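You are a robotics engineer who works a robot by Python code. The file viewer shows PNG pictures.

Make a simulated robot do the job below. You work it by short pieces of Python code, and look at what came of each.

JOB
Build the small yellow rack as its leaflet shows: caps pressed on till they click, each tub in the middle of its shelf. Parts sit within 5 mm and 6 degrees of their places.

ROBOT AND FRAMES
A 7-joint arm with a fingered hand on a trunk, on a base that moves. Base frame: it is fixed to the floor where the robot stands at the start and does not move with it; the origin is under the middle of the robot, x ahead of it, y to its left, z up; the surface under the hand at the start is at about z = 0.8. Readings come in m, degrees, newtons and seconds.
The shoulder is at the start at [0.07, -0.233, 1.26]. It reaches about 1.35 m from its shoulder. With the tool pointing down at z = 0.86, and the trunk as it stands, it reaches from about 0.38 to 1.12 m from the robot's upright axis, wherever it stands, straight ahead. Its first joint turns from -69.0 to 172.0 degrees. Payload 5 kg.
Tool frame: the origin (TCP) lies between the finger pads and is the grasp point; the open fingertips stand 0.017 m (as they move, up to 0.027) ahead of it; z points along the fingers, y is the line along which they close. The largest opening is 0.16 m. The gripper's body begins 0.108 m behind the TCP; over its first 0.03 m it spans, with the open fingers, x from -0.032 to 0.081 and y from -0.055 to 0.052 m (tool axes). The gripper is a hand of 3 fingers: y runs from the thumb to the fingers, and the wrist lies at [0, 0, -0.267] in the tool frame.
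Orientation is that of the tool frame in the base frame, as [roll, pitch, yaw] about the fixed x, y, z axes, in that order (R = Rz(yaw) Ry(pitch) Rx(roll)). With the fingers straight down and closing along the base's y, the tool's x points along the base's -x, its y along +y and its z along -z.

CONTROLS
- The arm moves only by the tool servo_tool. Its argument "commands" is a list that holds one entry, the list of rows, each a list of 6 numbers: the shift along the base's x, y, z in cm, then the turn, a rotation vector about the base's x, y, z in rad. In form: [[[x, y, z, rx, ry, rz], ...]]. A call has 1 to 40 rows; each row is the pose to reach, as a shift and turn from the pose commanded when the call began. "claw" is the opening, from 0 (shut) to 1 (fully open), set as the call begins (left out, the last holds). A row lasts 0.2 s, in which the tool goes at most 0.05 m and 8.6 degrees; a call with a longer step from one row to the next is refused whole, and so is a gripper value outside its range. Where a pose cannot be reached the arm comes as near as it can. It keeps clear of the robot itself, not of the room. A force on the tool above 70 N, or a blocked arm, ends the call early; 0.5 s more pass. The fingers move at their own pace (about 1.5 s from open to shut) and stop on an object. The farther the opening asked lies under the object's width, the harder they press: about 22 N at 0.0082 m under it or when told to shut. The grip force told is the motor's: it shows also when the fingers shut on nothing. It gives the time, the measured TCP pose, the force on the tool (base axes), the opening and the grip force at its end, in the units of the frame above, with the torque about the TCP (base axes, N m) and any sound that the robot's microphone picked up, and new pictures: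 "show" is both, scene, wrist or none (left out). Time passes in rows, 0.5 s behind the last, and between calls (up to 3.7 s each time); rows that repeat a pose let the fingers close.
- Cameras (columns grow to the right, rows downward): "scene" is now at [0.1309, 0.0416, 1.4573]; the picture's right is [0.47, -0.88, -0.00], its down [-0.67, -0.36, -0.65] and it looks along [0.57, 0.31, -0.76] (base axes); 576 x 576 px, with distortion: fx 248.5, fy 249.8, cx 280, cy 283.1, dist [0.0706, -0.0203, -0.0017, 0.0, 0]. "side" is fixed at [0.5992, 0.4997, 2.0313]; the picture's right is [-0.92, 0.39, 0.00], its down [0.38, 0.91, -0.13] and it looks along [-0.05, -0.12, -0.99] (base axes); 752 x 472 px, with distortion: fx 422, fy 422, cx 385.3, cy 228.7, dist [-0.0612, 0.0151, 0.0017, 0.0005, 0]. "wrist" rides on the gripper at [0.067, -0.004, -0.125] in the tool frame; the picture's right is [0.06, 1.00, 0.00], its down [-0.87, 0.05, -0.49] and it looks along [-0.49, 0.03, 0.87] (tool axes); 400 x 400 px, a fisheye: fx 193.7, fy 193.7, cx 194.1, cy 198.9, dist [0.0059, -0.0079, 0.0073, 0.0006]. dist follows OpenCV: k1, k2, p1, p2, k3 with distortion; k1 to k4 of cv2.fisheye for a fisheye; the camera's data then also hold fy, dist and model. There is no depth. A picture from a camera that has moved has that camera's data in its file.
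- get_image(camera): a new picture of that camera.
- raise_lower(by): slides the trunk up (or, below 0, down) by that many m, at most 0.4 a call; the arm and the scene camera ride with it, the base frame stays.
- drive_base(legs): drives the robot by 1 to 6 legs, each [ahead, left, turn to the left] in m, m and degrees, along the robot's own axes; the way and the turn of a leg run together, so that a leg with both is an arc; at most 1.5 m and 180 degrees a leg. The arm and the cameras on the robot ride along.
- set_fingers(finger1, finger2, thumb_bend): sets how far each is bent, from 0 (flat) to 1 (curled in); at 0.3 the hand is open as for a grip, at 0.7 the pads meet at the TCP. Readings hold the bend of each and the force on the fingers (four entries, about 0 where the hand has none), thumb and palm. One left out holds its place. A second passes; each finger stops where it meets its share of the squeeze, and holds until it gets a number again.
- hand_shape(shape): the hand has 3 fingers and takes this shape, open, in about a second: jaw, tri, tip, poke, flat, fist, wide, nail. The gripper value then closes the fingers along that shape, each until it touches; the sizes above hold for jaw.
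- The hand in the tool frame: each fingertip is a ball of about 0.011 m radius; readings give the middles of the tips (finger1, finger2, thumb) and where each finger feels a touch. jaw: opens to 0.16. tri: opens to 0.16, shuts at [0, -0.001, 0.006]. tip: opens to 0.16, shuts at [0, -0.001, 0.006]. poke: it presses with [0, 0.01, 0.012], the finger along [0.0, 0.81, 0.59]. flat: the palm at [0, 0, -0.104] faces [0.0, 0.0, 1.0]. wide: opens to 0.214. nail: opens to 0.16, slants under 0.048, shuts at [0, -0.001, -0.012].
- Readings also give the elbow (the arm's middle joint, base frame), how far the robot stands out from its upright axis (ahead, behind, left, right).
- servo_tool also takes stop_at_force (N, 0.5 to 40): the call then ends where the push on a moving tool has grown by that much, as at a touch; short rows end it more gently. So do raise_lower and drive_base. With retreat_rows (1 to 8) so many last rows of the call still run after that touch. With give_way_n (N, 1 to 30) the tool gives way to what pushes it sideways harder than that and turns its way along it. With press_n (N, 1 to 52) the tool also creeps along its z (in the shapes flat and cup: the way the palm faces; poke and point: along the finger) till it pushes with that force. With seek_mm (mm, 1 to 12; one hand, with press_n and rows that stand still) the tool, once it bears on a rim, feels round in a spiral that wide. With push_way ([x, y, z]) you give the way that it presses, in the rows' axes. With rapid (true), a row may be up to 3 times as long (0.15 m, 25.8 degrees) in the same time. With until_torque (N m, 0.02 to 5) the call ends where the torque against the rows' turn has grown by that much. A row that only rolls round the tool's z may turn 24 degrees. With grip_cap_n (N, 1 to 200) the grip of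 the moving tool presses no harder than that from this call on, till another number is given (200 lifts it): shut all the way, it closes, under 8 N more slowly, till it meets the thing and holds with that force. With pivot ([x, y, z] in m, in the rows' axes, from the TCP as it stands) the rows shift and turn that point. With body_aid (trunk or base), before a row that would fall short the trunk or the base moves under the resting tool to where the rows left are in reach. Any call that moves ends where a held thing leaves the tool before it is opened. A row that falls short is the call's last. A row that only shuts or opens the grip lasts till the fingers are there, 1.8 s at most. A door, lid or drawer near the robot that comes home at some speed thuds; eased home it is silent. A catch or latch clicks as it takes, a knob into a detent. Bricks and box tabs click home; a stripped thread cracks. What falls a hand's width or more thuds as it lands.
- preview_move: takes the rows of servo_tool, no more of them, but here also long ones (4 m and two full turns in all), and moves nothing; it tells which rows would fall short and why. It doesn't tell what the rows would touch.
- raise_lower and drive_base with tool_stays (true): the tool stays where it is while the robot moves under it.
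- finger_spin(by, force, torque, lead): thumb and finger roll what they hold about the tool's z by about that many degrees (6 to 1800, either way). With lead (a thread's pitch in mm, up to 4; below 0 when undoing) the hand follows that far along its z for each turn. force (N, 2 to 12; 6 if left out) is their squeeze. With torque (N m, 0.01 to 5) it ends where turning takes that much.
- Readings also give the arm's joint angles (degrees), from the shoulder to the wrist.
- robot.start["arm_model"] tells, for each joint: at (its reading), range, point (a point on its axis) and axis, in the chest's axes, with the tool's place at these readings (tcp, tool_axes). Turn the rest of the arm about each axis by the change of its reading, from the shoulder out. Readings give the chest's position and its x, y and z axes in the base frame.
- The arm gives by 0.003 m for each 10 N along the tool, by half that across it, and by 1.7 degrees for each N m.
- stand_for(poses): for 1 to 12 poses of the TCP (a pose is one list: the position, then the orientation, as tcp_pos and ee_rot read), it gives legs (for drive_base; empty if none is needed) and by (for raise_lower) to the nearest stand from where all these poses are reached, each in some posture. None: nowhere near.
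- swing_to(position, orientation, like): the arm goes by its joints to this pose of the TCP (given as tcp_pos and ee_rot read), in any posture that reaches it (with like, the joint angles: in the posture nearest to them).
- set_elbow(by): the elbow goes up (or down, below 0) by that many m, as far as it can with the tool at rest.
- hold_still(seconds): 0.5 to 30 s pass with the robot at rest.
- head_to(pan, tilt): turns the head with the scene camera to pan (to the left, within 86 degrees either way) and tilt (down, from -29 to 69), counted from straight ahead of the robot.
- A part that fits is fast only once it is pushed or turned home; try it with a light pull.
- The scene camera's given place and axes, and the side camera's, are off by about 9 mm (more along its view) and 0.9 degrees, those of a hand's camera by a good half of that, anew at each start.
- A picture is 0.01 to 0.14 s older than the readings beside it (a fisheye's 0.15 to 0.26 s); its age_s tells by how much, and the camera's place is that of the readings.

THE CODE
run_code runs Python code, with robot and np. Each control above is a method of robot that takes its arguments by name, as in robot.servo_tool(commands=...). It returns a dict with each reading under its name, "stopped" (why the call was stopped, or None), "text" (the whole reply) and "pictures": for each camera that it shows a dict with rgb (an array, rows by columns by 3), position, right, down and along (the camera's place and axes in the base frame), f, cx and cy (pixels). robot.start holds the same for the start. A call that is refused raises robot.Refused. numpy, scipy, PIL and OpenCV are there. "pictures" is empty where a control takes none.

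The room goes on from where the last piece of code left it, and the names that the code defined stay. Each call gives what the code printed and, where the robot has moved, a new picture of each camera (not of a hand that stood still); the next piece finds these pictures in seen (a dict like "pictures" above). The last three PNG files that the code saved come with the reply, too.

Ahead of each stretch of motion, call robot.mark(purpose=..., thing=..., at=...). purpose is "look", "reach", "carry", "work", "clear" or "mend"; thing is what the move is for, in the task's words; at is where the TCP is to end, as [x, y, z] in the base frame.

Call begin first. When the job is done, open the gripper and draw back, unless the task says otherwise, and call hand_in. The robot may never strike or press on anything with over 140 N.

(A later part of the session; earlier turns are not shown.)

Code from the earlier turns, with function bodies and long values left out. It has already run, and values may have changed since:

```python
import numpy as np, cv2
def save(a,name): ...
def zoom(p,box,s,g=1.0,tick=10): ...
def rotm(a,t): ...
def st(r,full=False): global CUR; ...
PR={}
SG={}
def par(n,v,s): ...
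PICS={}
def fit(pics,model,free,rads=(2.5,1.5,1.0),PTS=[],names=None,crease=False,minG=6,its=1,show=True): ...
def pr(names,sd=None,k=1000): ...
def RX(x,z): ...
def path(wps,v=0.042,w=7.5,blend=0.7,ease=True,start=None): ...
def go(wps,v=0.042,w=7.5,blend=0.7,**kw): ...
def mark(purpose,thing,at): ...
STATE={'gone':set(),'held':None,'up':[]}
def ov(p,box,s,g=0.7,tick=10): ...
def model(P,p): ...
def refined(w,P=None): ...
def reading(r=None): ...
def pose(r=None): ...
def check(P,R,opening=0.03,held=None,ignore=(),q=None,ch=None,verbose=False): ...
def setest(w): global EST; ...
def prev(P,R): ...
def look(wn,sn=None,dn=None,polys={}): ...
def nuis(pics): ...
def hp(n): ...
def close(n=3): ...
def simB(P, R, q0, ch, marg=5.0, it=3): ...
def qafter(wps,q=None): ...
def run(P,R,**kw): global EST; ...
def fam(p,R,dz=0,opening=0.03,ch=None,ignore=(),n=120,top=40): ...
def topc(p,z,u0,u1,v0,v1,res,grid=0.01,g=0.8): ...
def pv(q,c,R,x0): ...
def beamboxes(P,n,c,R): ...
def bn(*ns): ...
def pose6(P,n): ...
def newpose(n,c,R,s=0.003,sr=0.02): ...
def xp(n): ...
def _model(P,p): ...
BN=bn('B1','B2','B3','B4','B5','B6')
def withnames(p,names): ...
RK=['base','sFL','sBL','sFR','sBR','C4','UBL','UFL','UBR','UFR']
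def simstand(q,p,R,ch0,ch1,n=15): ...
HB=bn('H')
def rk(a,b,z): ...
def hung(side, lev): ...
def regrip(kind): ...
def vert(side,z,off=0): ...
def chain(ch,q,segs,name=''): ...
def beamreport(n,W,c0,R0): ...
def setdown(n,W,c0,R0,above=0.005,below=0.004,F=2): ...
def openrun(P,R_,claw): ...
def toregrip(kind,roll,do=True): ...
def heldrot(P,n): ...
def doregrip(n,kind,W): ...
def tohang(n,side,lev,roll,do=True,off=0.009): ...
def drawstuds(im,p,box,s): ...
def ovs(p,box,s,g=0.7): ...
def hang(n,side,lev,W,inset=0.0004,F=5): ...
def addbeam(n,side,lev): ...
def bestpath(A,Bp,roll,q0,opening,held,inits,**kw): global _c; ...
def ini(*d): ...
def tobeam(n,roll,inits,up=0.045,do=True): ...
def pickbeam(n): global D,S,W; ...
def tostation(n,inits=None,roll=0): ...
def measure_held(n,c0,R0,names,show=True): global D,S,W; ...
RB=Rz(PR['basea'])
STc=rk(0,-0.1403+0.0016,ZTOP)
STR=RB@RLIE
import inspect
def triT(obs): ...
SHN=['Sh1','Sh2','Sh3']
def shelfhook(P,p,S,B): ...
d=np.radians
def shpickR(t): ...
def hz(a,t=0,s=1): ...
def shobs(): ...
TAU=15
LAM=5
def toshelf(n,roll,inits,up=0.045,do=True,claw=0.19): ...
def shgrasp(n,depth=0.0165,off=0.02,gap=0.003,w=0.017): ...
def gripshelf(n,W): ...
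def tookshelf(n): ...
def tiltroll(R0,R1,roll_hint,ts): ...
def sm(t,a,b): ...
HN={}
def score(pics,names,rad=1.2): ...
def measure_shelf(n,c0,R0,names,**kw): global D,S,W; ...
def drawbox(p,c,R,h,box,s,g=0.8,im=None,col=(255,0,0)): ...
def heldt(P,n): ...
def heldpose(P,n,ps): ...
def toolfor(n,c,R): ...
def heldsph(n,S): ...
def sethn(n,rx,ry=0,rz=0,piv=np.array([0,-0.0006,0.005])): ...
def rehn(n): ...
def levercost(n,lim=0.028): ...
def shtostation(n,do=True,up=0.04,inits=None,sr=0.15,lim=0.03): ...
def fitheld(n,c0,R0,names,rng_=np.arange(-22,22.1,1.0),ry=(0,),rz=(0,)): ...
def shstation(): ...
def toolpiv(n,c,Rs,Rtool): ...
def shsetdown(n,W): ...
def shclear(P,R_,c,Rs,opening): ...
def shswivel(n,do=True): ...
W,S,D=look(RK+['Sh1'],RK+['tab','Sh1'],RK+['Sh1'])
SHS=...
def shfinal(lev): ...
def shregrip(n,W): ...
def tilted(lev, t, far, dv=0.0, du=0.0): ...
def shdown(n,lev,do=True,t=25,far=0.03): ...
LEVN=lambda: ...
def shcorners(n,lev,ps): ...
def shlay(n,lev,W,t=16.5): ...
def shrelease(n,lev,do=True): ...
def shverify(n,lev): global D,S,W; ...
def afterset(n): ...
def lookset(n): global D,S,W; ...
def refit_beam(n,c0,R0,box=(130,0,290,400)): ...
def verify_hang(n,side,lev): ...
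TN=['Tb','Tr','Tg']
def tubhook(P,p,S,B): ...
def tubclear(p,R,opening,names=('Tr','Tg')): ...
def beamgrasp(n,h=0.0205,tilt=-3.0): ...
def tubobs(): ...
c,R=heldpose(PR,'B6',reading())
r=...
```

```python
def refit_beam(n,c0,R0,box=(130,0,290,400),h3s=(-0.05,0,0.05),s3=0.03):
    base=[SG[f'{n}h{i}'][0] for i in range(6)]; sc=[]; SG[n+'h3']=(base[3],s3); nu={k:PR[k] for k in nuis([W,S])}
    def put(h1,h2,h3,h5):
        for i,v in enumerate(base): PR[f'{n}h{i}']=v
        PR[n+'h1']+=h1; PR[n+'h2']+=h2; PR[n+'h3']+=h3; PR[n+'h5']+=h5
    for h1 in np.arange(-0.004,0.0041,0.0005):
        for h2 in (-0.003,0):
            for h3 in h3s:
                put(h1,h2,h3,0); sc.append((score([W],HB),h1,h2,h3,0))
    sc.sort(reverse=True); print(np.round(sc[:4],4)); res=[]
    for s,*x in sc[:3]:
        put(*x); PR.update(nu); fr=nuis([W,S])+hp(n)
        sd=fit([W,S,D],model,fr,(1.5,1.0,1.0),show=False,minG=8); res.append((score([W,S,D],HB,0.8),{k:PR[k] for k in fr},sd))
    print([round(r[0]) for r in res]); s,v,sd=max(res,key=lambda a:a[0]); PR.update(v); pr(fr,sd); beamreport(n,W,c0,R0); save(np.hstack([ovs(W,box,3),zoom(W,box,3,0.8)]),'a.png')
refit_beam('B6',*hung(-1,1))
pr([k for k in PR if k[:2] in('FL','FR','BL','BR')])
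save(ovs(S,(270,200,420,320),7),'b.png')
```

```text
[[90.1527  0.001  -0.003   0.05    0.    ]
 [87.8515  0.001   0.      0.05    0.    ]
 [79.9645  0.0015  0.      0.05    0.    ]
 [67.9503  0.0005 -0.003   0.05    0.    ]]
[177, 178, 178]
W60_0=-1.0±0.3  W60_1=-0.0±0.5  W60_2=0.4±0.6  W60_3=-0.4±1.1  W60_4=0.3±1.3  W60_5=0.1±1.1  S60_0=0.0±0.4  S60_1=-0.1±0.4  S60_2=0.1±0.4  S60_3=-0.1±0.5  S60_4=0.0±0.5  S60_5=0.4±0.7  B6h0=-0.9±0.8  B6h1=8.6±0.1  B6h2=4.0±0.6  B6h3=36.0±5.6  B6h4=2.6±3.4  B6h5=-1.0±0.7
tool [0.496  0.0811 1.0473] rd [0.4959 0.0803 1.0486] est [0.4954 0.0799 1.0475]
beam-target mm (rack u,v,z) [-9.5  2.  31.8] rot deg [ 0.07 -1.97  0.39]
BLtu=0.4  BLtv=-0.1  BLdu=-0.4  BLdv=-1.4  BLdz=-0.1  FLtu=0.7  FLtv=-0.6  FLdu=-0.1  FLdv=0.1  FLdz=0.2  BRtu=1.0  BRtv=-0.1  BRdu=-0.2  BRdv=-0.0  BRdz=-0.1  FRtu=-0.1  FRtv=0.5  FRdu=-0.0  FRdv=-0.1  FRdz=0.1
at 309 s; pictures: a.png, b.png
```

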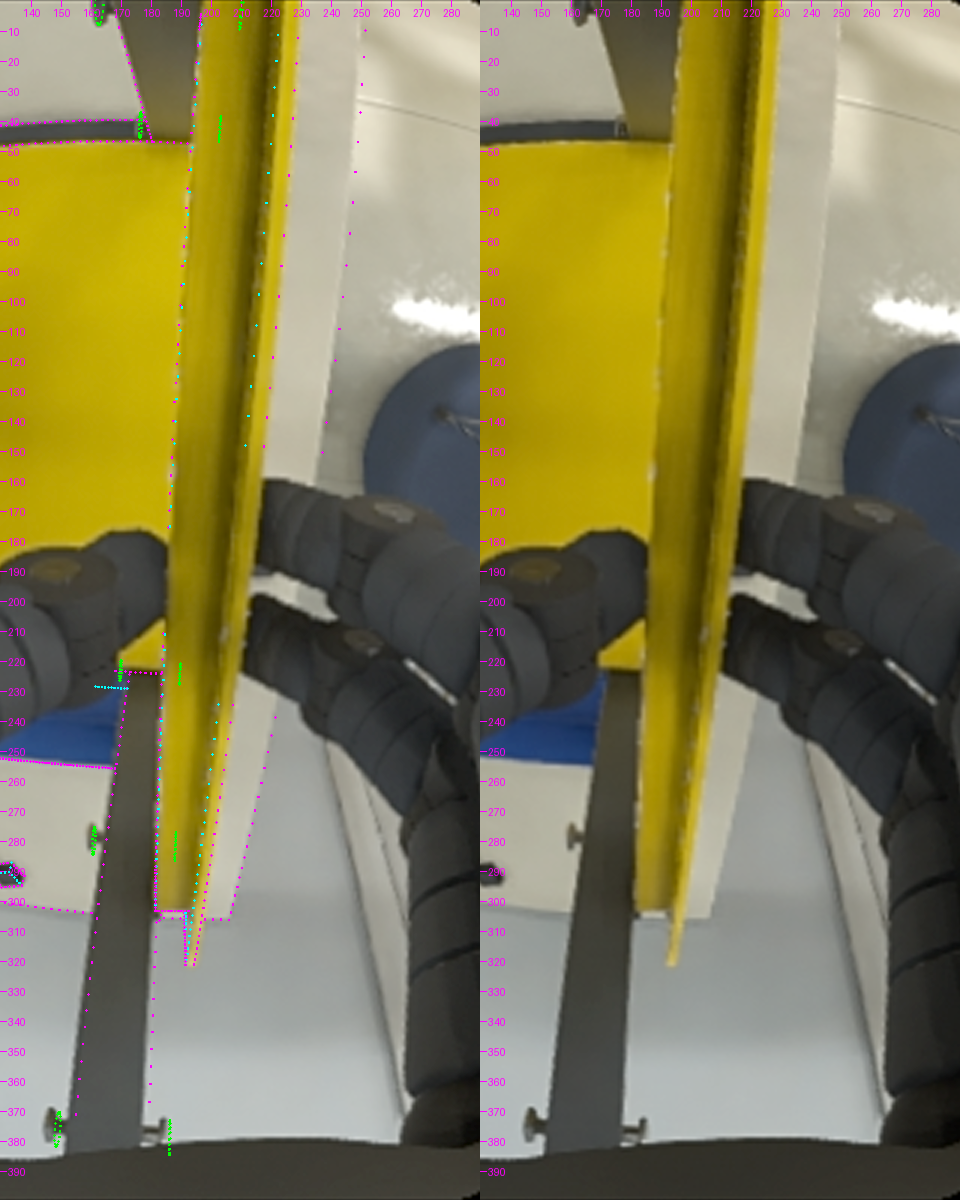

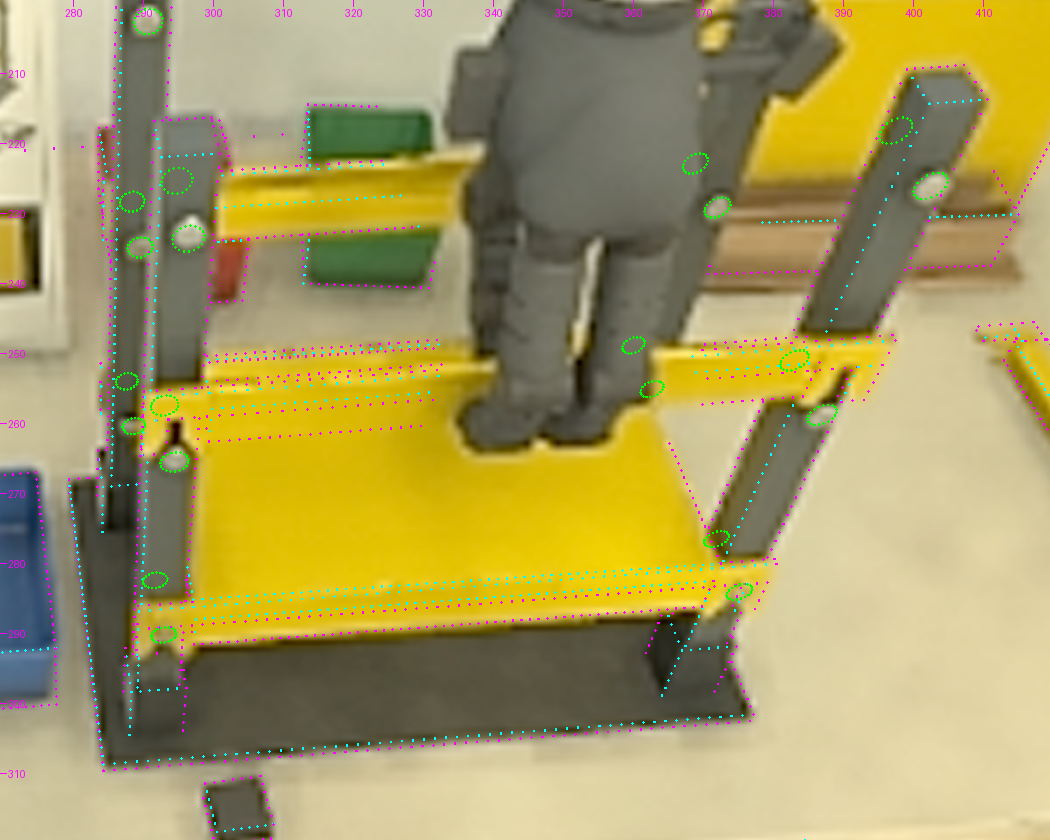

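```python
keep={k:PR[k] for k in PR}
PT=[n+k for n in ('FL','FR','BL','BR') for k in ('tu','tv')]; print([SG[k] for k in PT[:2]])
for k in PT: SG[k]=(0,0.006)
for ids in (('60',),('59',),('58',),('53',),('50',),('45',),('37',),('34',)):
    PR.update(keep); pics=[PICS[c+i] for i in ids for c in 'WSD']; fr=PT+nuis([p for p in pics if p['cam']!='side'])
    sd=fit(pics,model,fr,(3,2,1.5,1),show=False,minG=10); print(ids,' '.join(f"{k}={PR[k]*1000:.1f}±{sd[k]*1000:.1f}" for k in PT))
PR.update(keep)
```

```text
[(0, 0.002), (0, 0.002)]
('60',) FLtu=2.5±1.2 FLtv=7.3±1.2 FRtu=-0.0±1.2 FRtv=0.6±0.9 BLtu=-1.8±1.4 BLtv=-1.2±3.1 BRtu=-0.8±1.5 BRtv=0.2±1.1
('59',) FLtu=2.3±1.2 FLtv=-0.3±1.9 FRtu=1.4±1.2 FRtv=-0.9±1.2 BLtu=0.7±1.4 BLtv=-0.4±3.1 BRtu=1.0±1.5 BRtv=-1.3±0.7
('58',) FLtu=2.1±1.2 FLtv=0.5±1.8 FRtu=1.5±1.9 FRtv=0.5±2.5 BLtu=-2.0±1.2 BLtv=0.8±1.8 BRtu=-0.0±1.4 BRtv=-0.0±1.4
('53',) FLtu=1.8±1.3 FLtv=0.1±3.9 FRtu=0.9±1.4 FRtv=2.2±1.0 BLtu=0.8±1.5 BLtv=6.5±1.7 BRtu=0.1±1.4 BRtv=1.9±1.3
('50',) FLtu=1.7±1.3 FLtv=0.8±4.0 FRtu=-0.1±1.1 FRtv=1.0±0.8 BLtu=-0.7±1.3 BLtv=0.9±1.6 BRtu=-1.4±1.3 BRtv=0.6±1.4
('45',) FLtu=2.9±1.4 FLtv=-4.3±1.6 FRtu=-1.8±2.2 FRtv=-5.3±1.7 BLtu=0.7±1.4 BLtv=-1.5±1.7 BRtu=-0.5±2.6 BRtv=-1.2±1.4
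('37',) FLtu=2.3±1.3 FLtv=0.1±4.1 FRtu=1.9±1.3 FRtv=2.1±1.0 BLtu=2.4±1.4 BLtv=5.0±1.6 BRtu=2.8±1.3 BRtv=1.7±1.3
('34',) FLtu=-11.1±1.2 FLtv=1.1±2.1 FRtu=-13.1±1.5 FRtv=-0.4±1.8 BLtu=0.5±1.4 BLtv=-1.6±3.8 BRtu=-0.5±1.6 BRtv=-0.2±1.2
at 309 s; pictures: none, as the robot has not moved
```

```python
print({k:round(PR[k],4) for k in PR if k[0]=='b' and len(k)<=4})
def hang(n,side,lev,W,inset=0.0004,F=5,pre=0.0125):
    setest(W); c,Rb=hung(side,lev); out=Rb[:,2]
    a0=toolfor(n,c+out*pre+[0,0,0.030],Rb); a=toolfor(n,c+out*0.003+[0,0,0.028],Rb); b=toolfor(n,c-out*inset+[0,0,0.026],Rb); d_=toolfor(n,c-out*inset-[0,0,0.005],Rb)
    mark('carry','beam',d_[0]+[0,0,0.005])
    r=go([(*a0,0.003),(*a,0.005),(*b,0.003)])
    if np.linalg.norm(np.array(r['wrist_force'])[:2])>3: print('pushing',r['wrist_force']); return r
    r=go([d_],v=0.003,blend=0,stop_at_force=F)
    cc,R=heldpose(PR,n,reading()); print('  rest offset',(RB.T@(cc-c)*1000).round(1),r.get('touch')); return r
r=hang('B6',-1,1,W)
```

```text
{'bL': np.float64(0.3069), 'bB': np.float64(0.2512), 'bH': np.float64(0.0198), 'bD': np.float64(0.0153), 'bT': np.float64(0.0032), 'bU': np.float64(0.0194), 'bF': np.float64(0.0151)}
t 311.0 tcpT [0.5047 0.0759 1.0427] rot [178.0, -0.2, -68.8] F [-0.  -0.1 -0.5] M [0.04 0.01 0.03] w 0.0113 g 22.1 q [-22.8, 124.1, 7.8, 132.4, -56.2, 12.7, -10.4] chz 1.3534 stopped None
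   reading-est [-0.0014 -0.0032  0.0015] 0.36
t 313.8 tcpT [0.5065 0.0766 1.0178] rot [178.0, -0.1, -68.8] F [ 0.5 -0.2 -0.4] M [ 0.04 -0.    0.02] w 0.0117 g 22.0 q [-26.1, 123.6, 8.0, 132.1, -54.8, 10.1, -10.5] chz 1.3533 stopped stopped in row 11: the force on the tool changed by as much as was asked; the commanded pose now lies on the row's line, as far along as the tool got
  rest offset [ 0.9 -2.5  2.6] [[0.0153, 0.0086, 0.0049], [-0.015, 0.0077, 0.0064], [0.0, -0.0084, 0.0038]]
at 314 s; pictures: scene, wrist, side
```

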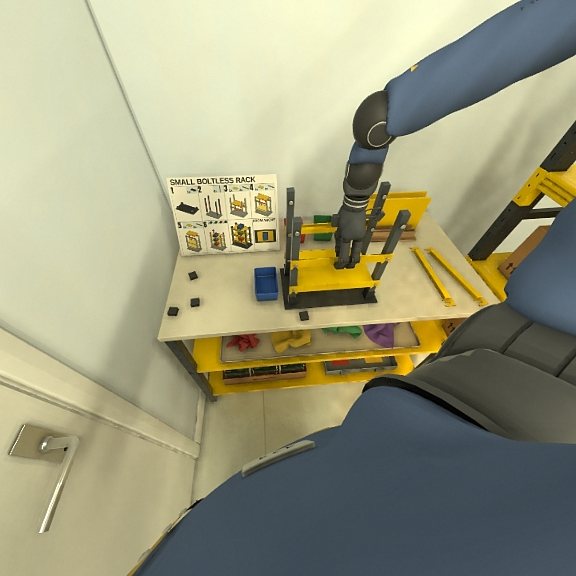

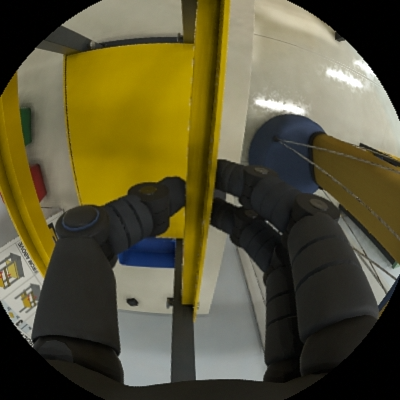

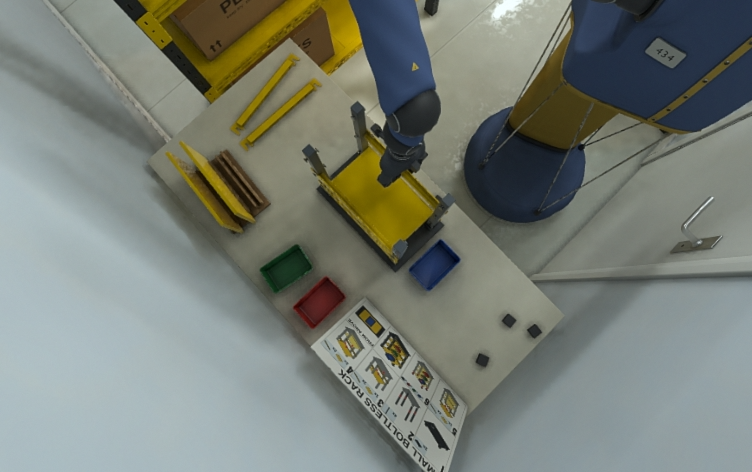

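```python
def postlean():
    keep=dict(PR); fr=PT+nuis([W,S]); sd=fit([W,S,D],model,fr,(3,2,1.5,1),show=False,minG=10); print(' '.join(f"{k}={PR[k]*1000:.1f}" for k in PT)); PR.update(keep)
verify_hang('B6',-1,1); postlean()
save(np.hstack([ovs(S,(275,225,410,310),5),zoom(S,(275,225,410,310),5,0.9)]),'b.png')
```

```text
W61_0=0.2±0.2  W61_1=-0.4±0.4  W61_2=-0.7±0.5  W61_3=0.5±1.1  W61_4=0.7±1.3  W61_5=-1.1±0.7  S61_0=-0.1±0.4  S61_1=-0.1±0.4  S61_2=0.0±0.4  S61_3=-0.1±0.5  S61_4=0.1±0.5  S61_5=0.2±0.7  B6h0=-2.0±0.9  B6h1=8.5±0.1  B6h2=4.1±0.6  B6h3=35.7±5.6  B6h4=3.1±3.3  B6h5=-1.0±0.8
tool [0.506  0.0783 1.0164] rd [0.5065 0.0766 1.0178] est [0.5065 0.0766 1.0178]
beam-target mm (rack u,v,z) [0.4 0.3 1.1] rot deg [-0.16 -0.01  0.01]
[[92.5639  0.      0.      0.      0.    ]
 [79.347   0.     -0.003   0.      0.    ]
 [73.4991 -0.0005 -0.003   0.      0.    ]
 [68.2664 -0.0005  0.      0.      0.    ]]
[166, 166, 167]
W61_0=0.2±0.2  W61_1=-0.4±0.4  W61_2=-0.7±0.5  W61_3=0.5±1.1  W61_4=0.7±1.3  W61_5=-1.1±0.7  S61_0=-0.1±0.4  S61_1=-0.1±0.4  S61_2=0.0±0.4  S61_3=-0.1±0.5  S61_4=0.1±0.5  S61_5=0.2±0.7  B6h0=-1.9±0.9  B6h1=8.5±0.1  B6h2=4.1±0.6  B6h3=36.3±5.6  B6h4=2.7±3.4  B6h5=-1.0±0.7
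tool [0.506  0.0783 1.0164] rd [0.5065 0.0766 1.0178] est [0.5065 0.0766 1.0178]
beam-target mm (rack u,v,z) [0.4 0.2 1.1] rot deg [-0.14 -0.03  0.01]
FLtu=2.5 FLtv=0.5 FRtu=0.2 FRtv=-0.3 BLtu=-0.4 BLtv=-1.2 BRtu=-0.3 BRtv=0.8
at 314 s; pictures: a.png, b.png
```

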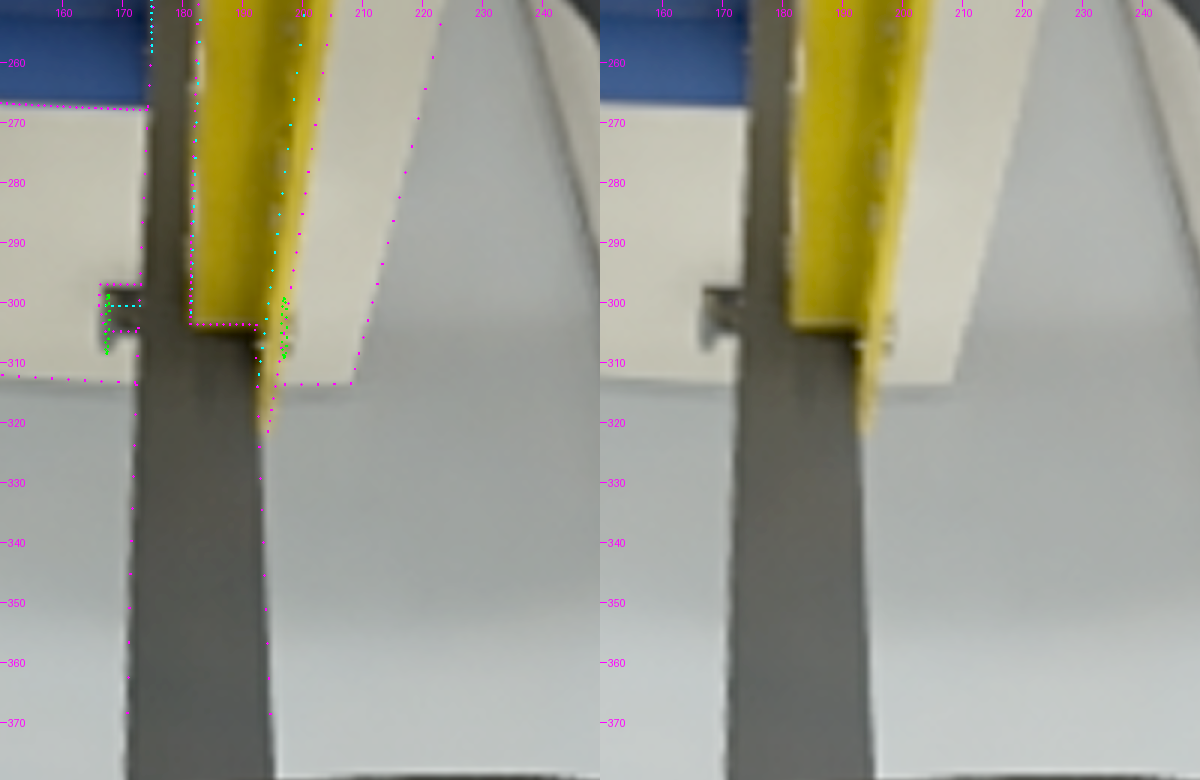

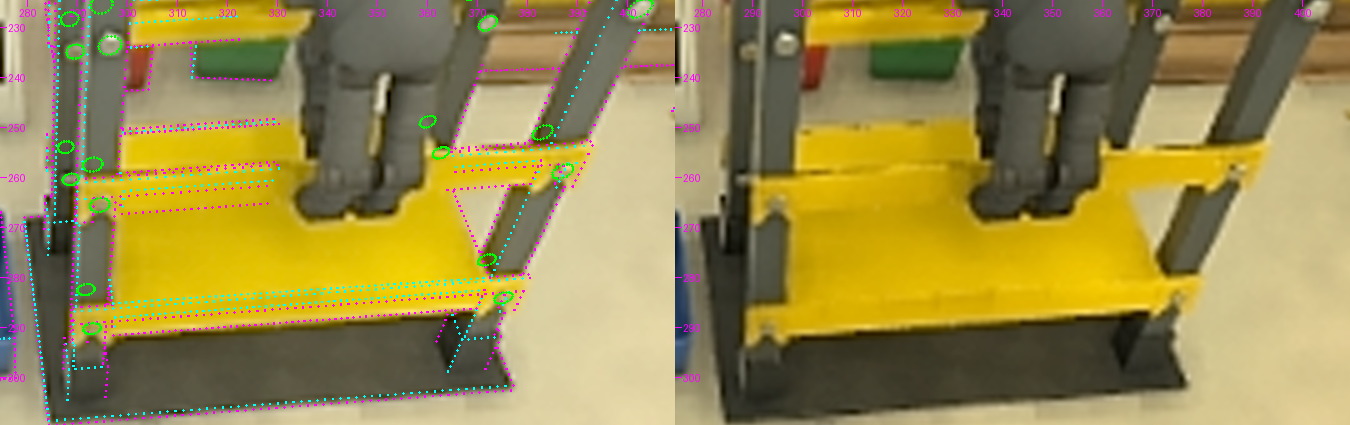

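```python
addbeam('B6',-1,1)
for n in ('Sh2','Sh3'): par(n+'x2',0.8875,0.0007)
P,R_=toshelf('Sh2',0,[ini((0,0,0.12),(0,0.02,0.2),(0,0,0.1)),ini((-0.1,-0.05,0.02),(-0.15,-0.12,0.03),(-0.08,-0.08,0.03))],do=False); print(P.round(3))
```

```text
costs [1.24, 2.88]
rows 16 ik True margin (12, 4) qend [-49. 131.   0.  73. -49.  26. -45.] elbow [ 0.47 -0.15  1.57]
   [(('hand', 'hB6'), (0.005, 0)), (('hand', 'Sh2'), (0.021, 15)), (('hand', 'Sh3'), (0.029, 15)), (('hand', 'UFR'), (0.033, 0)), (('hand', 'UBR'), (0.038, 8)), (('hand', 'hB3'), (0.043, 3))]
every row is in reach
[[ 0.507  0.077  1.024]
 [ 0.508  0.076  1.045]
 [ 0.526  0.072  1.065]
 [ 0.563  0.064  1.076]
 [ 0.603  0.055  1.085]
 [ 0.643  0.046  1.093]
 [ 0.683  0.035  1.099]
 [ 0.722  0.022  1.102]
 [ 0.758  0.003  1.098]
 [ 0.785 -0.024  1.086]
 [ 0.805 -0.057  1.07 ]
 [ 0.819 -0.092  1.053]
 [ 0.833 -0.129  1.039]
 [ 0.847 -0.166  1.026]
 [ 0.861 -0.203  1.016]
 [ 0.872 -0.232  1.01 ]
 [ 0.875 -0.239  1.008]]
at 314 s; pictures: scene, wrist, side
```

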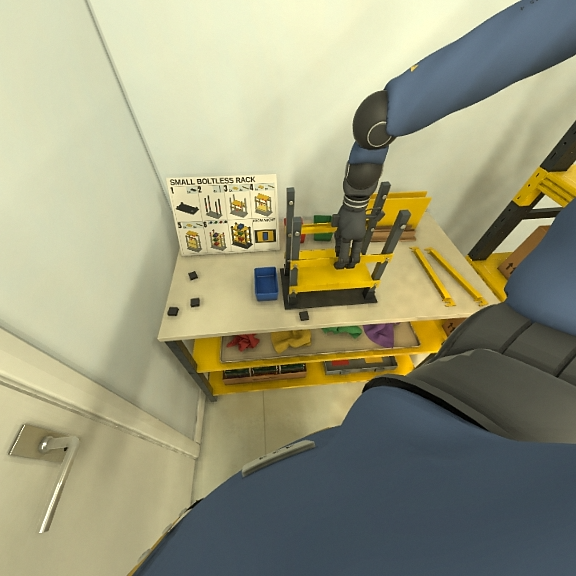

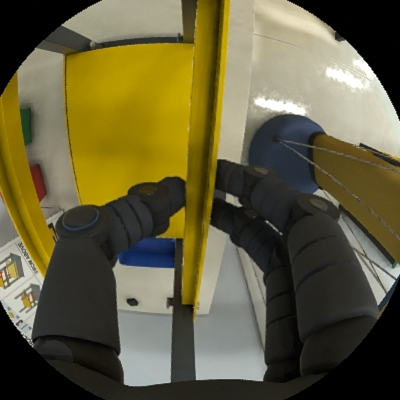

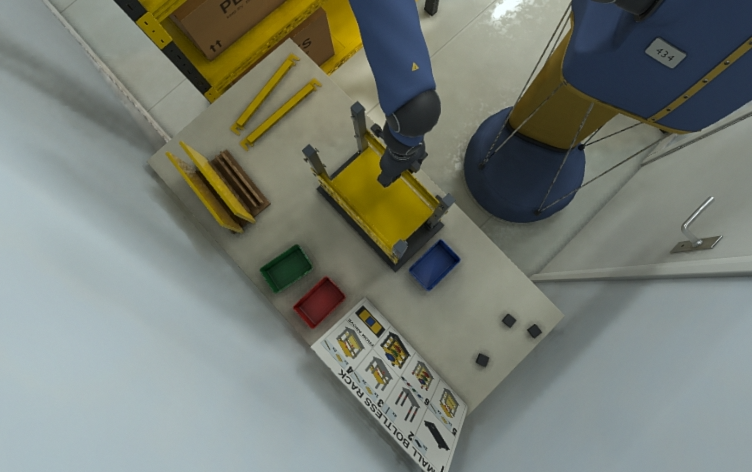

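```python
r=toshelf('Sh2',0,[ini((0,0,0.06),(0.02,0.04,0.08),(0,0.02,0.04))],up=0.06,claw=0.2)
```

```text
costs [1.2]
rows 16 ik True margin (12, 4) qend [-49. 131.   0.  73. -50.  26. -45.] elbow [ 0.47 -0.15  1.56]
   [(('hand', 'hB6'), (0.007, 0)), (('hand', 'Sh2'), (0.021, 15)), (('hand', 'Sh3'), (0.029, 15)), (('hand', 'hB3'), (0.03, 6)), (('hand', 'UBR'), (0.03, 8)), (('hand', 'UFR'), (0.033, 0))]
every row is in reach
t 318.7 tcpT [ 0.8745 -0.2386  1.0055] rot [-175.2, -15.3, -73.7] F [0.4 0.2 0. ] M [-0.01  0.03  0.  ] w 0.0323 g 0.1 q [-48.1, 131.5, -0.8, 74.1, -48.9, 25.0, -44.1] chz 1.355 stopped None
at 319 s; pictures: scene, wrist, side
```

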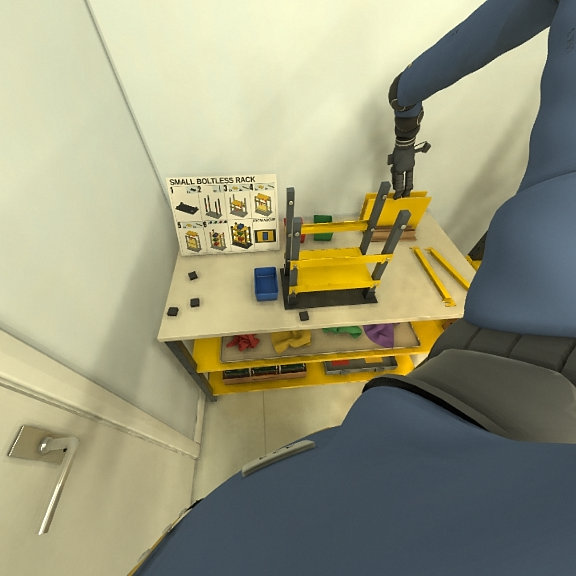

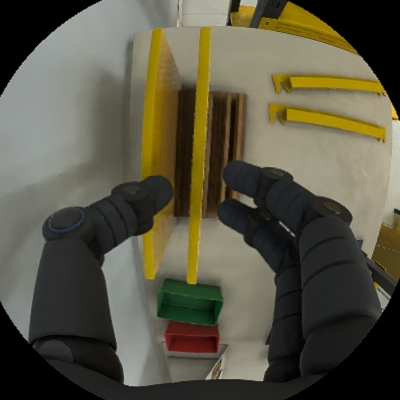

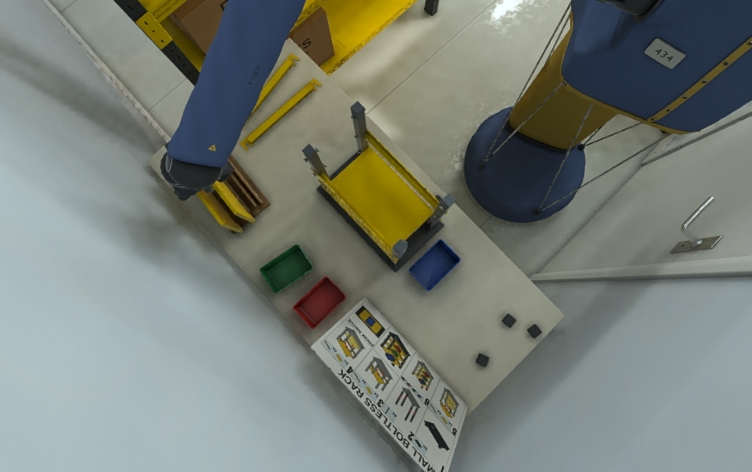

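```python
def lookshelf(n):
    global W,S,D
    nm=[k for k in SHN if k not in STATE['gone']]; W,S,D=look(nm+BN+TN+['tab'],RK+nm+['tab'],RK+nm)
    fr=nuis([W,S]); fit([W,S],model,fr,(3,2,1.5),show=False,minG=10,crease=True)
    for i,s in enumerate((0.0007,0.001,0.001,0.002,0.004,0.003)): SG[f'{n}x{i}']=(PR[f'{n}x{i}'],s)
    fr+=xp(n); sd=fit([W,S,D],model,fr,(1.5,1.0,0.8),crease=True,minG=8,show=False); pr(fr,sd); print(refined(W)[0].round(4),pose()[0].round(4))
    save(ov(W,(80,10,380,310),3,0.9),'a.png')
def shgrasp(n,depth=0.0175,off=0.02,gap=0.0028,w=0.017):
    c,R=pose6(PR,n); L,Up,N=R.T
    z=-Up*np.cos(d(TAU))-L*np.sin(d(TAU)); x=np.cross(-N,z); Rg=RX(x,z); Rg=rotm(L,-d(LAM))@Rg
    tip=c+L*off+Up*(PR['shW']/2-depth)+N*(0.0047+gap+0.011)
    return tip-Rg@[0,-(w/2+0.012),0.0045],Rg
lookshelf('Sh2')
```

```text
W62_0=-2.0±0.3  W62_1=-1.1±0.4  W62_2=1.1±0.2  W62_3=-1.7±0.8  W62_4=-0.1±1.0  W62_5=-0.6±0.6  S62_0=-0.0±0.4  S62_1=-0.1±0.4  S62_2=-0.0±0.4  S62_3=0.0±0.5  S62_4=0.2±0.4  S62_5=0.2±0.6  Sh2x0=875.7±0.2  Sh2x1=-261.4±0.5  Sh2x2=887.5±0.5  Sh2x3=-0.5±1.9  Sh2x4=0.8±2.2  Sh2x5=5.8±1.0
[ 0.8757 -0.2373  1.0047] [ 0.8746 -0.2395  1.0082]
at 319 s; pictures: a.png
```

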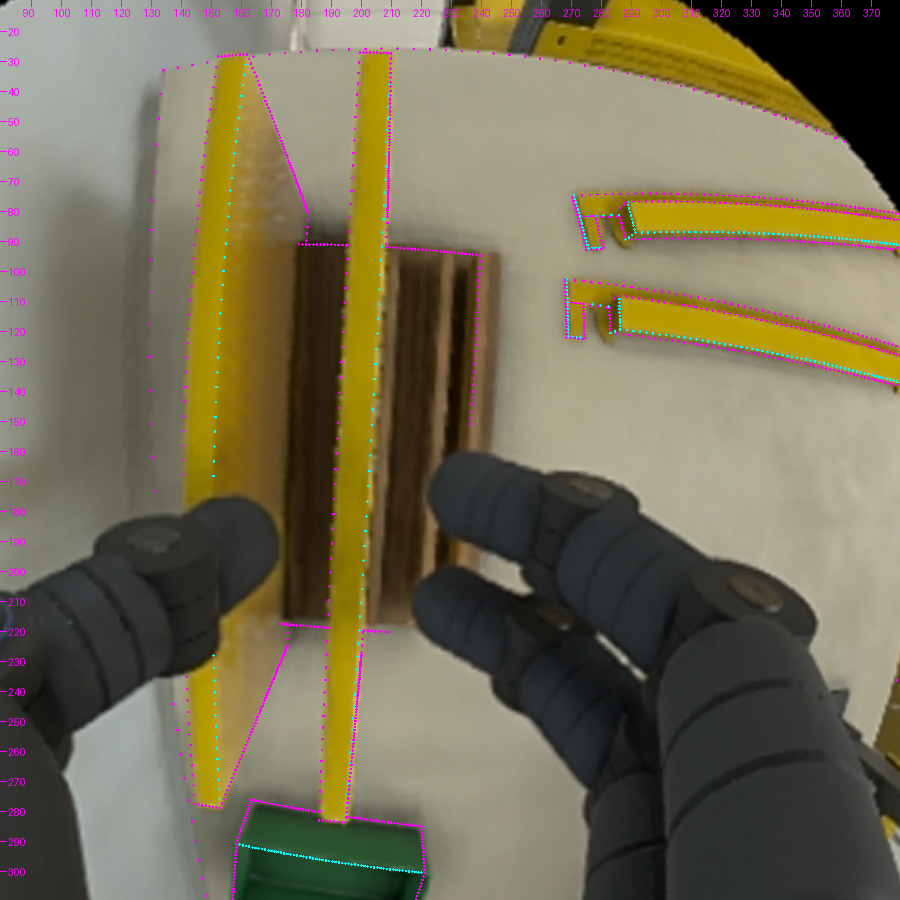

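```python
def tookshelf(n):
    p,R=pose(); c,Rs=pose6(PR,n); STATE['gone'].add(n); STATE['held']=n; HN[n]=(R.T@(c-p),R.T@Rs); sethn(n,0); shobs()
    N=HN[n][1][:,2]; a=np.cross(N,[0,-1,0]); sethn(n,*a); rehn(n); sethn(n,0)    # it swings square to the fingers once free
def shtostation(n,do=True,inits=None):
    p,R=pose(); cS,RS=shstation(); Rt=rotm(RS[:,0],-d(5))@RS
    if (-Rt[:,1])[2]>0: Rt=rotm(RS[:,0],d(5))@RS
    sethn(n,0); H0=heldsph(n,SHS)[::2]; sethn(n,d(14)); HS_=np.vstack([H0,heldsph(n,SHS)[1::2]]); tp=toolfor(n,cS+[0,0,0.03],Rt)
    pre=[(p+[0,0,0.012],R,0.006),(p+[0,0,0.05],R,0.016)]
    mid=bestpath(pre[1][:2],tp,140,qafter(pre),0.01,HS_,inits or [[[-0.05,0,0.04,0,0,0],[-0.02,-0.04,0.06,0,0,0],[0.03,-0.04,0.06,0,0,0]],[[-0.03,0,0.05,0,0.2,0],[0,-0.05,0.08,0,0.3,0],[0,-0.05,0.06,0,0.2,0]]],iters=35,n=80,m=24,want=0.04,sp=0.04,sr=0.15,xc=levercost(n,0.029),qgoal=np.array([85,134,-115,133,20,15,75]))
    P,R_=path(pre+mid,w=8.0,v=0.038); check(P[5:],R_[5:],0.01,HS_); ok=prev(P,R_)
    print('lever y',np.array([np.cross(heldpose(PR,n,(a,r))[0]-a,[0,0,-1])@r[:,1] for a,r in zip(P,R_)]).round(3)[::3])
    if ok and do: mark('carry','shelf',toolpiv(n,cS,RS,tp[1])); return run(P,R_)
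    return P,R_
g,Rg,r=gripshelf('Sh2',W)
if not r['stopped']:
    r=close(1); print(r['fingertips']); tookshelf('Sh2'); print(HN['Sh2'][0].round(4),HN['Sh2'][1].round(3))
    P,R_=shtostation('Sh2',do=False); print(len(P),P[::2].round(3))
```

```text
t 320.3 tcpT [ 0.8726 -0.2414  0.9672] rot [-174.7, -15.4, -73.4] F [-0.5  0.4  0.1] M [-0.   -0.01 -0.02] w 0.0166 g 0.0 q [-51.0, 130.3, 0.2, 74.4, -46.4, 22.5, -43.0] chz 1.355 stopped None
[[0.0153, 0.0197, 0.0052], [-0.0145, 0.0192, 0.0069], [-0.0002, -0.0197, 0.0051]]
t 321.6 tcpT [ 0.8726 -0.2402  0.9549] rot [-174.7, -15.4, -73.4] F [0.6 0.6 0.1] M [-0.04  0.01 -0.03] w 0.0167 g 0.0 q [-52.4, 130.1, 0.7, 74.1, -45.6, 22.0, -42.6] chz 1.355 stopped None
   reading-est [-0.002  -0.0001  0.0027] 0.47
None
t 322.5 tcpT [ 0.8727 -0.2402  0.9546] rot [-174.7, -15.4, -73.4] F [-0.4  0.3  0.8] M [-0.01  0.04 -0.02] w 0.0061 g 21.9 q [-52.4, 130.1, 0.7, 74.1, -45.6, 22.1, -42.6] chz 1.355 stopped None
   mean force [-0.15, 0.02, -0.21]
  touch [[0.015, 0.0033, 0.007], [-0.0151, 0.0037, 0.0074], [-0.0004, -0.0055, 0.0044]] [2.7, 1.3, 0.0, 0.0, 3.9, 0.0]
[[0.0149, 0.0118, 0.0065], [-0.0145, 0.0129, 0.0057], [-0.0002, -0.0159, 0.0058]]
[ 0.0037 -0.0006  0.068 ] [[-0.966  0.259 -0.   ]
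 [ 0.    -0.    -1.   ]
 [-0.259 -0.966  0.   ]]
costs [4.2, 4.42]
rows 27 ik True margin (11, 4) qend [  92.  134. -121.  133.   25.   18.   72.] elbow [-0.14 -0.44  1.32]
   [(('held', 'Sh3'), (-0.006, 0)), (('held', 'UBR'), (0.022, 26)), (('hand', 'UFR'), (0.023, 26)), (('held', 'stand'), (0.027, 0)), (('held', 'UFR'), (0.034, 26)), (('hand', 'Sh3'), (0.044, 0)), (('arm', 'big'), (0.059, 20))]
every row is in reach
lever y [-0.021 -0.021 -0.013  0.005  0.02   0.029  0.032  0.027  0.015  0.005 -0.001]
32 [[ 0.875 -0.24   0.953]
 [ 0.875 -0.24   0.965]
 [ 0.873 -0.24   0.994]
 [ 0.84  -0.237  1.04 ]
 [ 0.804 -0.231  1.084]
 [ 0.787 -0.225  1.115]
 [ 0.781 -0.22   1.14 ]
 [ 0.783 -0.216  1.162]
 [ 0.789 -0.212  1.185]
 [ 0.794 -0.209  1.211]
 [ 0.792 -0.205  1.238]
 [ 0.772 -0.198  1.263]
 [ 0.722 -0.18   1.275]
 [ 0.654 -0.154  1.263]
 [ 0.59  -0.128  1.238]
 [ 0.536 -0.105  1.21 ]]
at 323 s; pictures: scene, wrist, side
```

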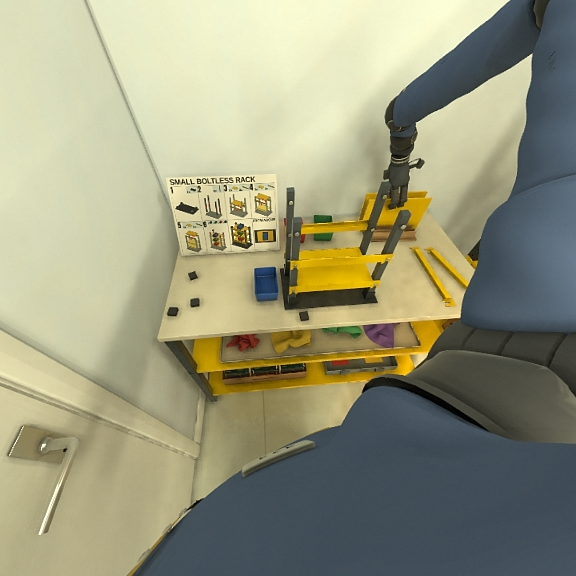

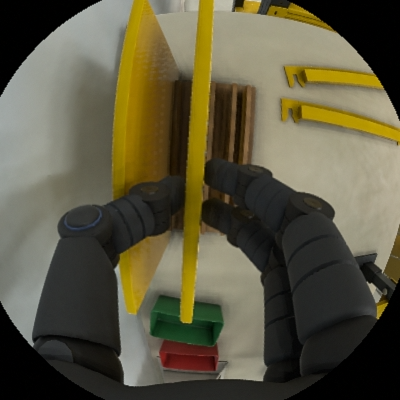

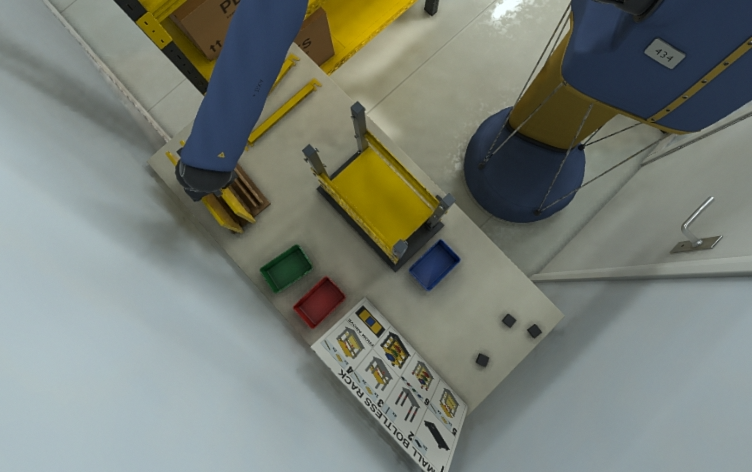

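```python
def shcarry(n,P,R_):
    cS,RS=shstation(); mark('carry','shelf',toolpiv(n,cS,RS,R_[-1])); p,R=pose()
    r=go([(p+[0,0,0.012],R,0.006),(p+[0,0,0.048],R,0.016)]); print(r['finger forces'],r['touch'])
    if r['finger forces'][4]>15:
        k=int(np.argmax(P[:,2]>p[2]+0.056)); P2,R2=path([(a,b) for a,b in zip(P[k:],R_[k:])],v=0.038,w=8.0)
        if prev(P2,R2): r=run(P2,R2); print(r['finger forces'],r['touch'])
    return r
r=shcarry('Sh2',P,R_)
```

```text
t 324.4 tcpT [ 0.8714 -0.241   1.0003] rot [-174.6, -15.1, -73.4] F [ 0.1 -0.  -1.6] M [0.03 0.05 0.  ] w 0.0053 g 22.1 q [-47.6, 130.4, -0.4, 74.9, -48.8, 23.3, -44.6] chz 1.3546 stopped None
   reading-est [-0.0031 -0.0008  0.0001] 0.32
[9.8, 10.6, 0.0, 0.0, 20.3, 0.0] [[0.0154, 0.0048, 0.0053], [-0.0149, 0.0046, 0.0059], [0.0001, -0.0044, 0.0047]]
every row is in reach
t 330.9 tcpT [ 0.5284 -0.1048  1.2092] rot [80.9, -1.2, 146.9] F [ 0.1 -0.6 -1.9] M [-0.09  0.09  0.02] w 0.0048 g 21.7 q [79.6, 129.4, -119.0, 132.1, 37.1, 17.6, 74.2] chz 1.3558 stopped None
   reading-est [-0.0021 -0.0023  0.0022] 0.19
[10.4, 11.4, 0.0, 0.1, 24.2, 0.1] [[0.0144, 0.0056, 0.0048], [-0.015, 0.005, 0.0049], [-0.0001, -0.0043, 0.006]]
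at 331 s; pictures: scene, wrist, side
```

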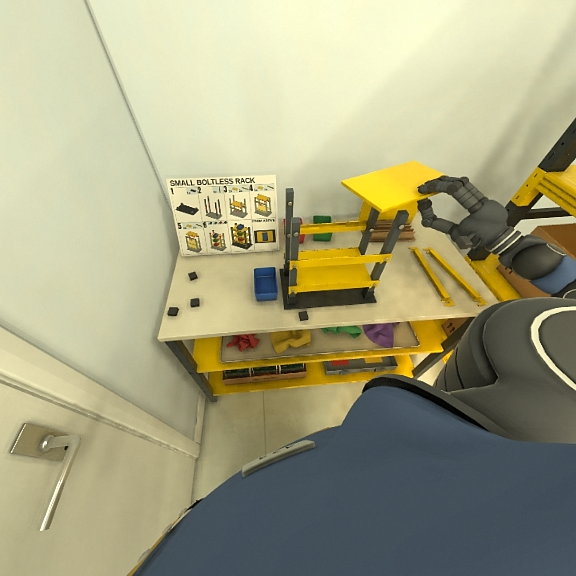

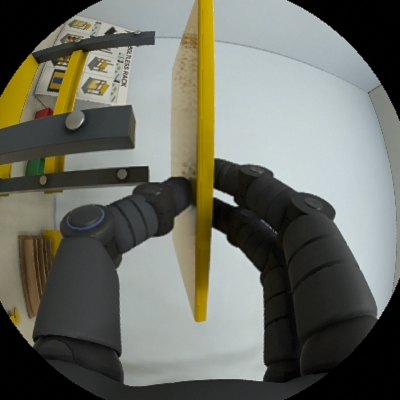

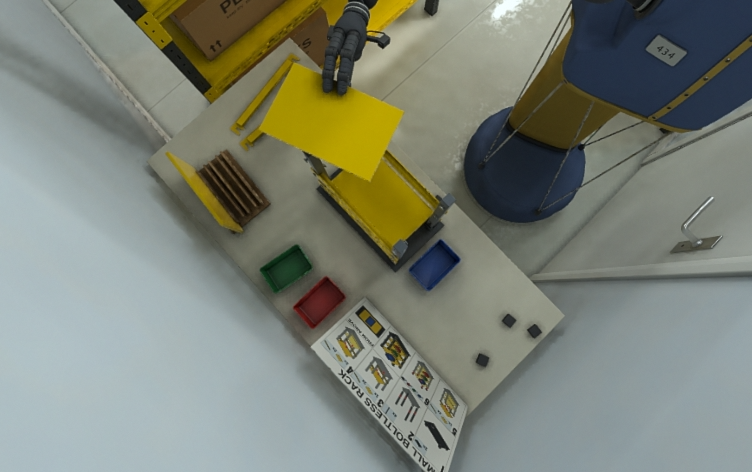

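```python
measure_shelf('Sh2',*shstation(),['Sh3']+RK,rng_=np.arange(10,20,1.0),rz=(-1.5,0,1.5),ry=(0,2))
save(ov(W,(0,0,300,340),3,0.9),'a.png'); save(ov(D,(250,50,410,200),5,0.8),'c.png')
```

```text
[(189, 11.0, 0.0, 0.0), (175, 12.0, 0.0, 1.5), (168, 17.0, 0.0, 1.5), (166, 18.0, 0.0, 1.5), (165, 16.0, 0.0, 1.5)]
W63_0=-0.2±0.2  W63_1=-0.1±0.1  W63_2=-0.8±0.3  W63_3=0.1±0.7  W63_4=-1.9±1.1  W63_5=0.6±0.8  S63_0=-0.1±0.4  S63_1=0.1±0.4  S63_2=0.2±0.3  S63_3=0.2±0.5  S63_4=0.2±0.4  S63_5=0.1±0.6  Sh2h0=0.9±0.3  Sh2h1=1.8±0.1  Sh2h2=2.0±0.3  Sh2h3=15.4±1.3  Sh2h4=0.1±2.0  Sh2h5=4.2±0.7
tool [ 0.5285 -0.1048  1.2068] rd [ 0.5284 -0.1048  1.2092] est [ 0.5305 -0.1025  1.207 ]
shelf-target mm [-1.2 -0.5 34.1] rot deg [-0.46  3.18  0.15]
in hand deg [11.9  0.   0.2]
at 331 s; pictures: a.png, c.png
```

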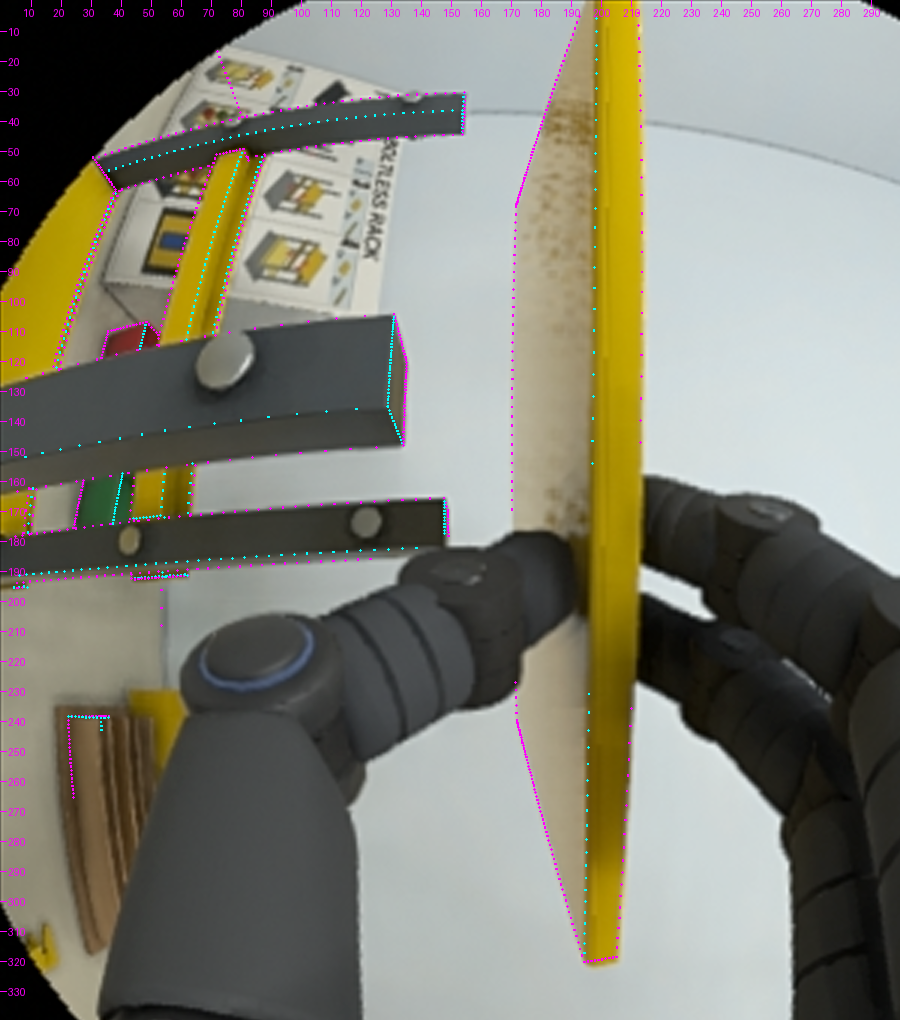

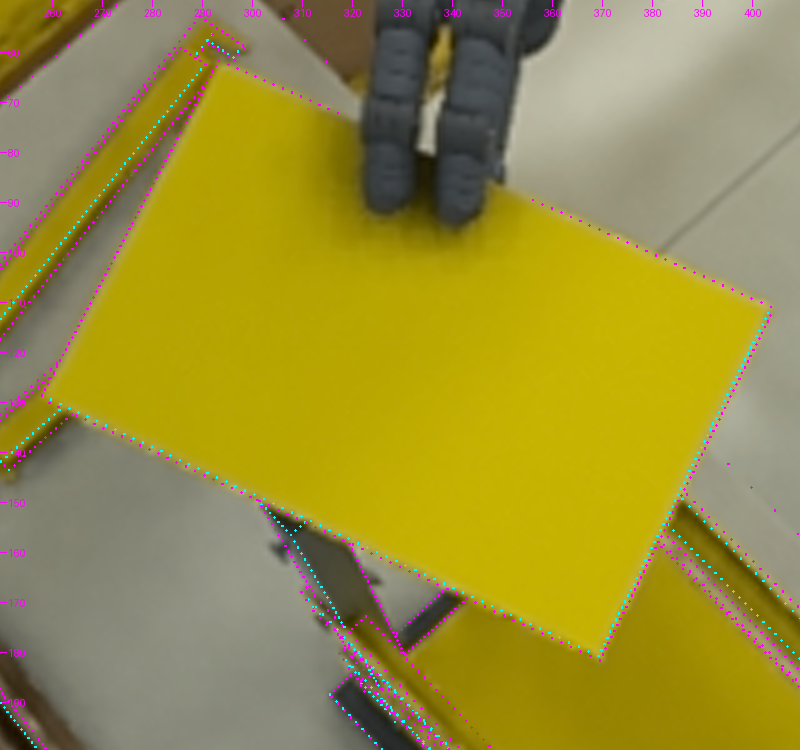

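```python
r=shsetdown('Sh2',W)
```

```text
[ 0.5287 -0.1045  1.2068] [ 0.5295 -0.1042  1.1697]
t 332.4 tcpT [ 0.5289 -0.1032  1.1771] rot [81.1, -1.2, 147.0] F [-1.   0.2 -2. ] M [-0.11  0.08 -0.01] w 0.0047 g 22.3 q [82.3, 127.4, -124.8, 130.3, 38.7, 18.7, 71.4] chz 1.3628 stopped None
t 333.9 tcpT [ 0.529  -0.103   1.1703] rot [81.0, -1.3, 147.0] F [-0.  -0.3 -1.7] M [-0.08  0.1  -0.02] w 0.0058 g 22.6 q [82.6, 126.9, -125.8, 129.8, 39.3, 18.9, 71.1] chz 1.3628 stopped stopped in row 5: the force on the tool changed by as much as was asked; the commanded pose now lies on the row's line, as far along as the tool got
rest [-0.4  1.2  0.6] [[0.0147, 0.0051, 0.0048], [-0.0147, 0.0038, 0.0043], [0.0001, -0.0053, 0.0044]]
at 334 s; pictures: scene, wrist, side
```

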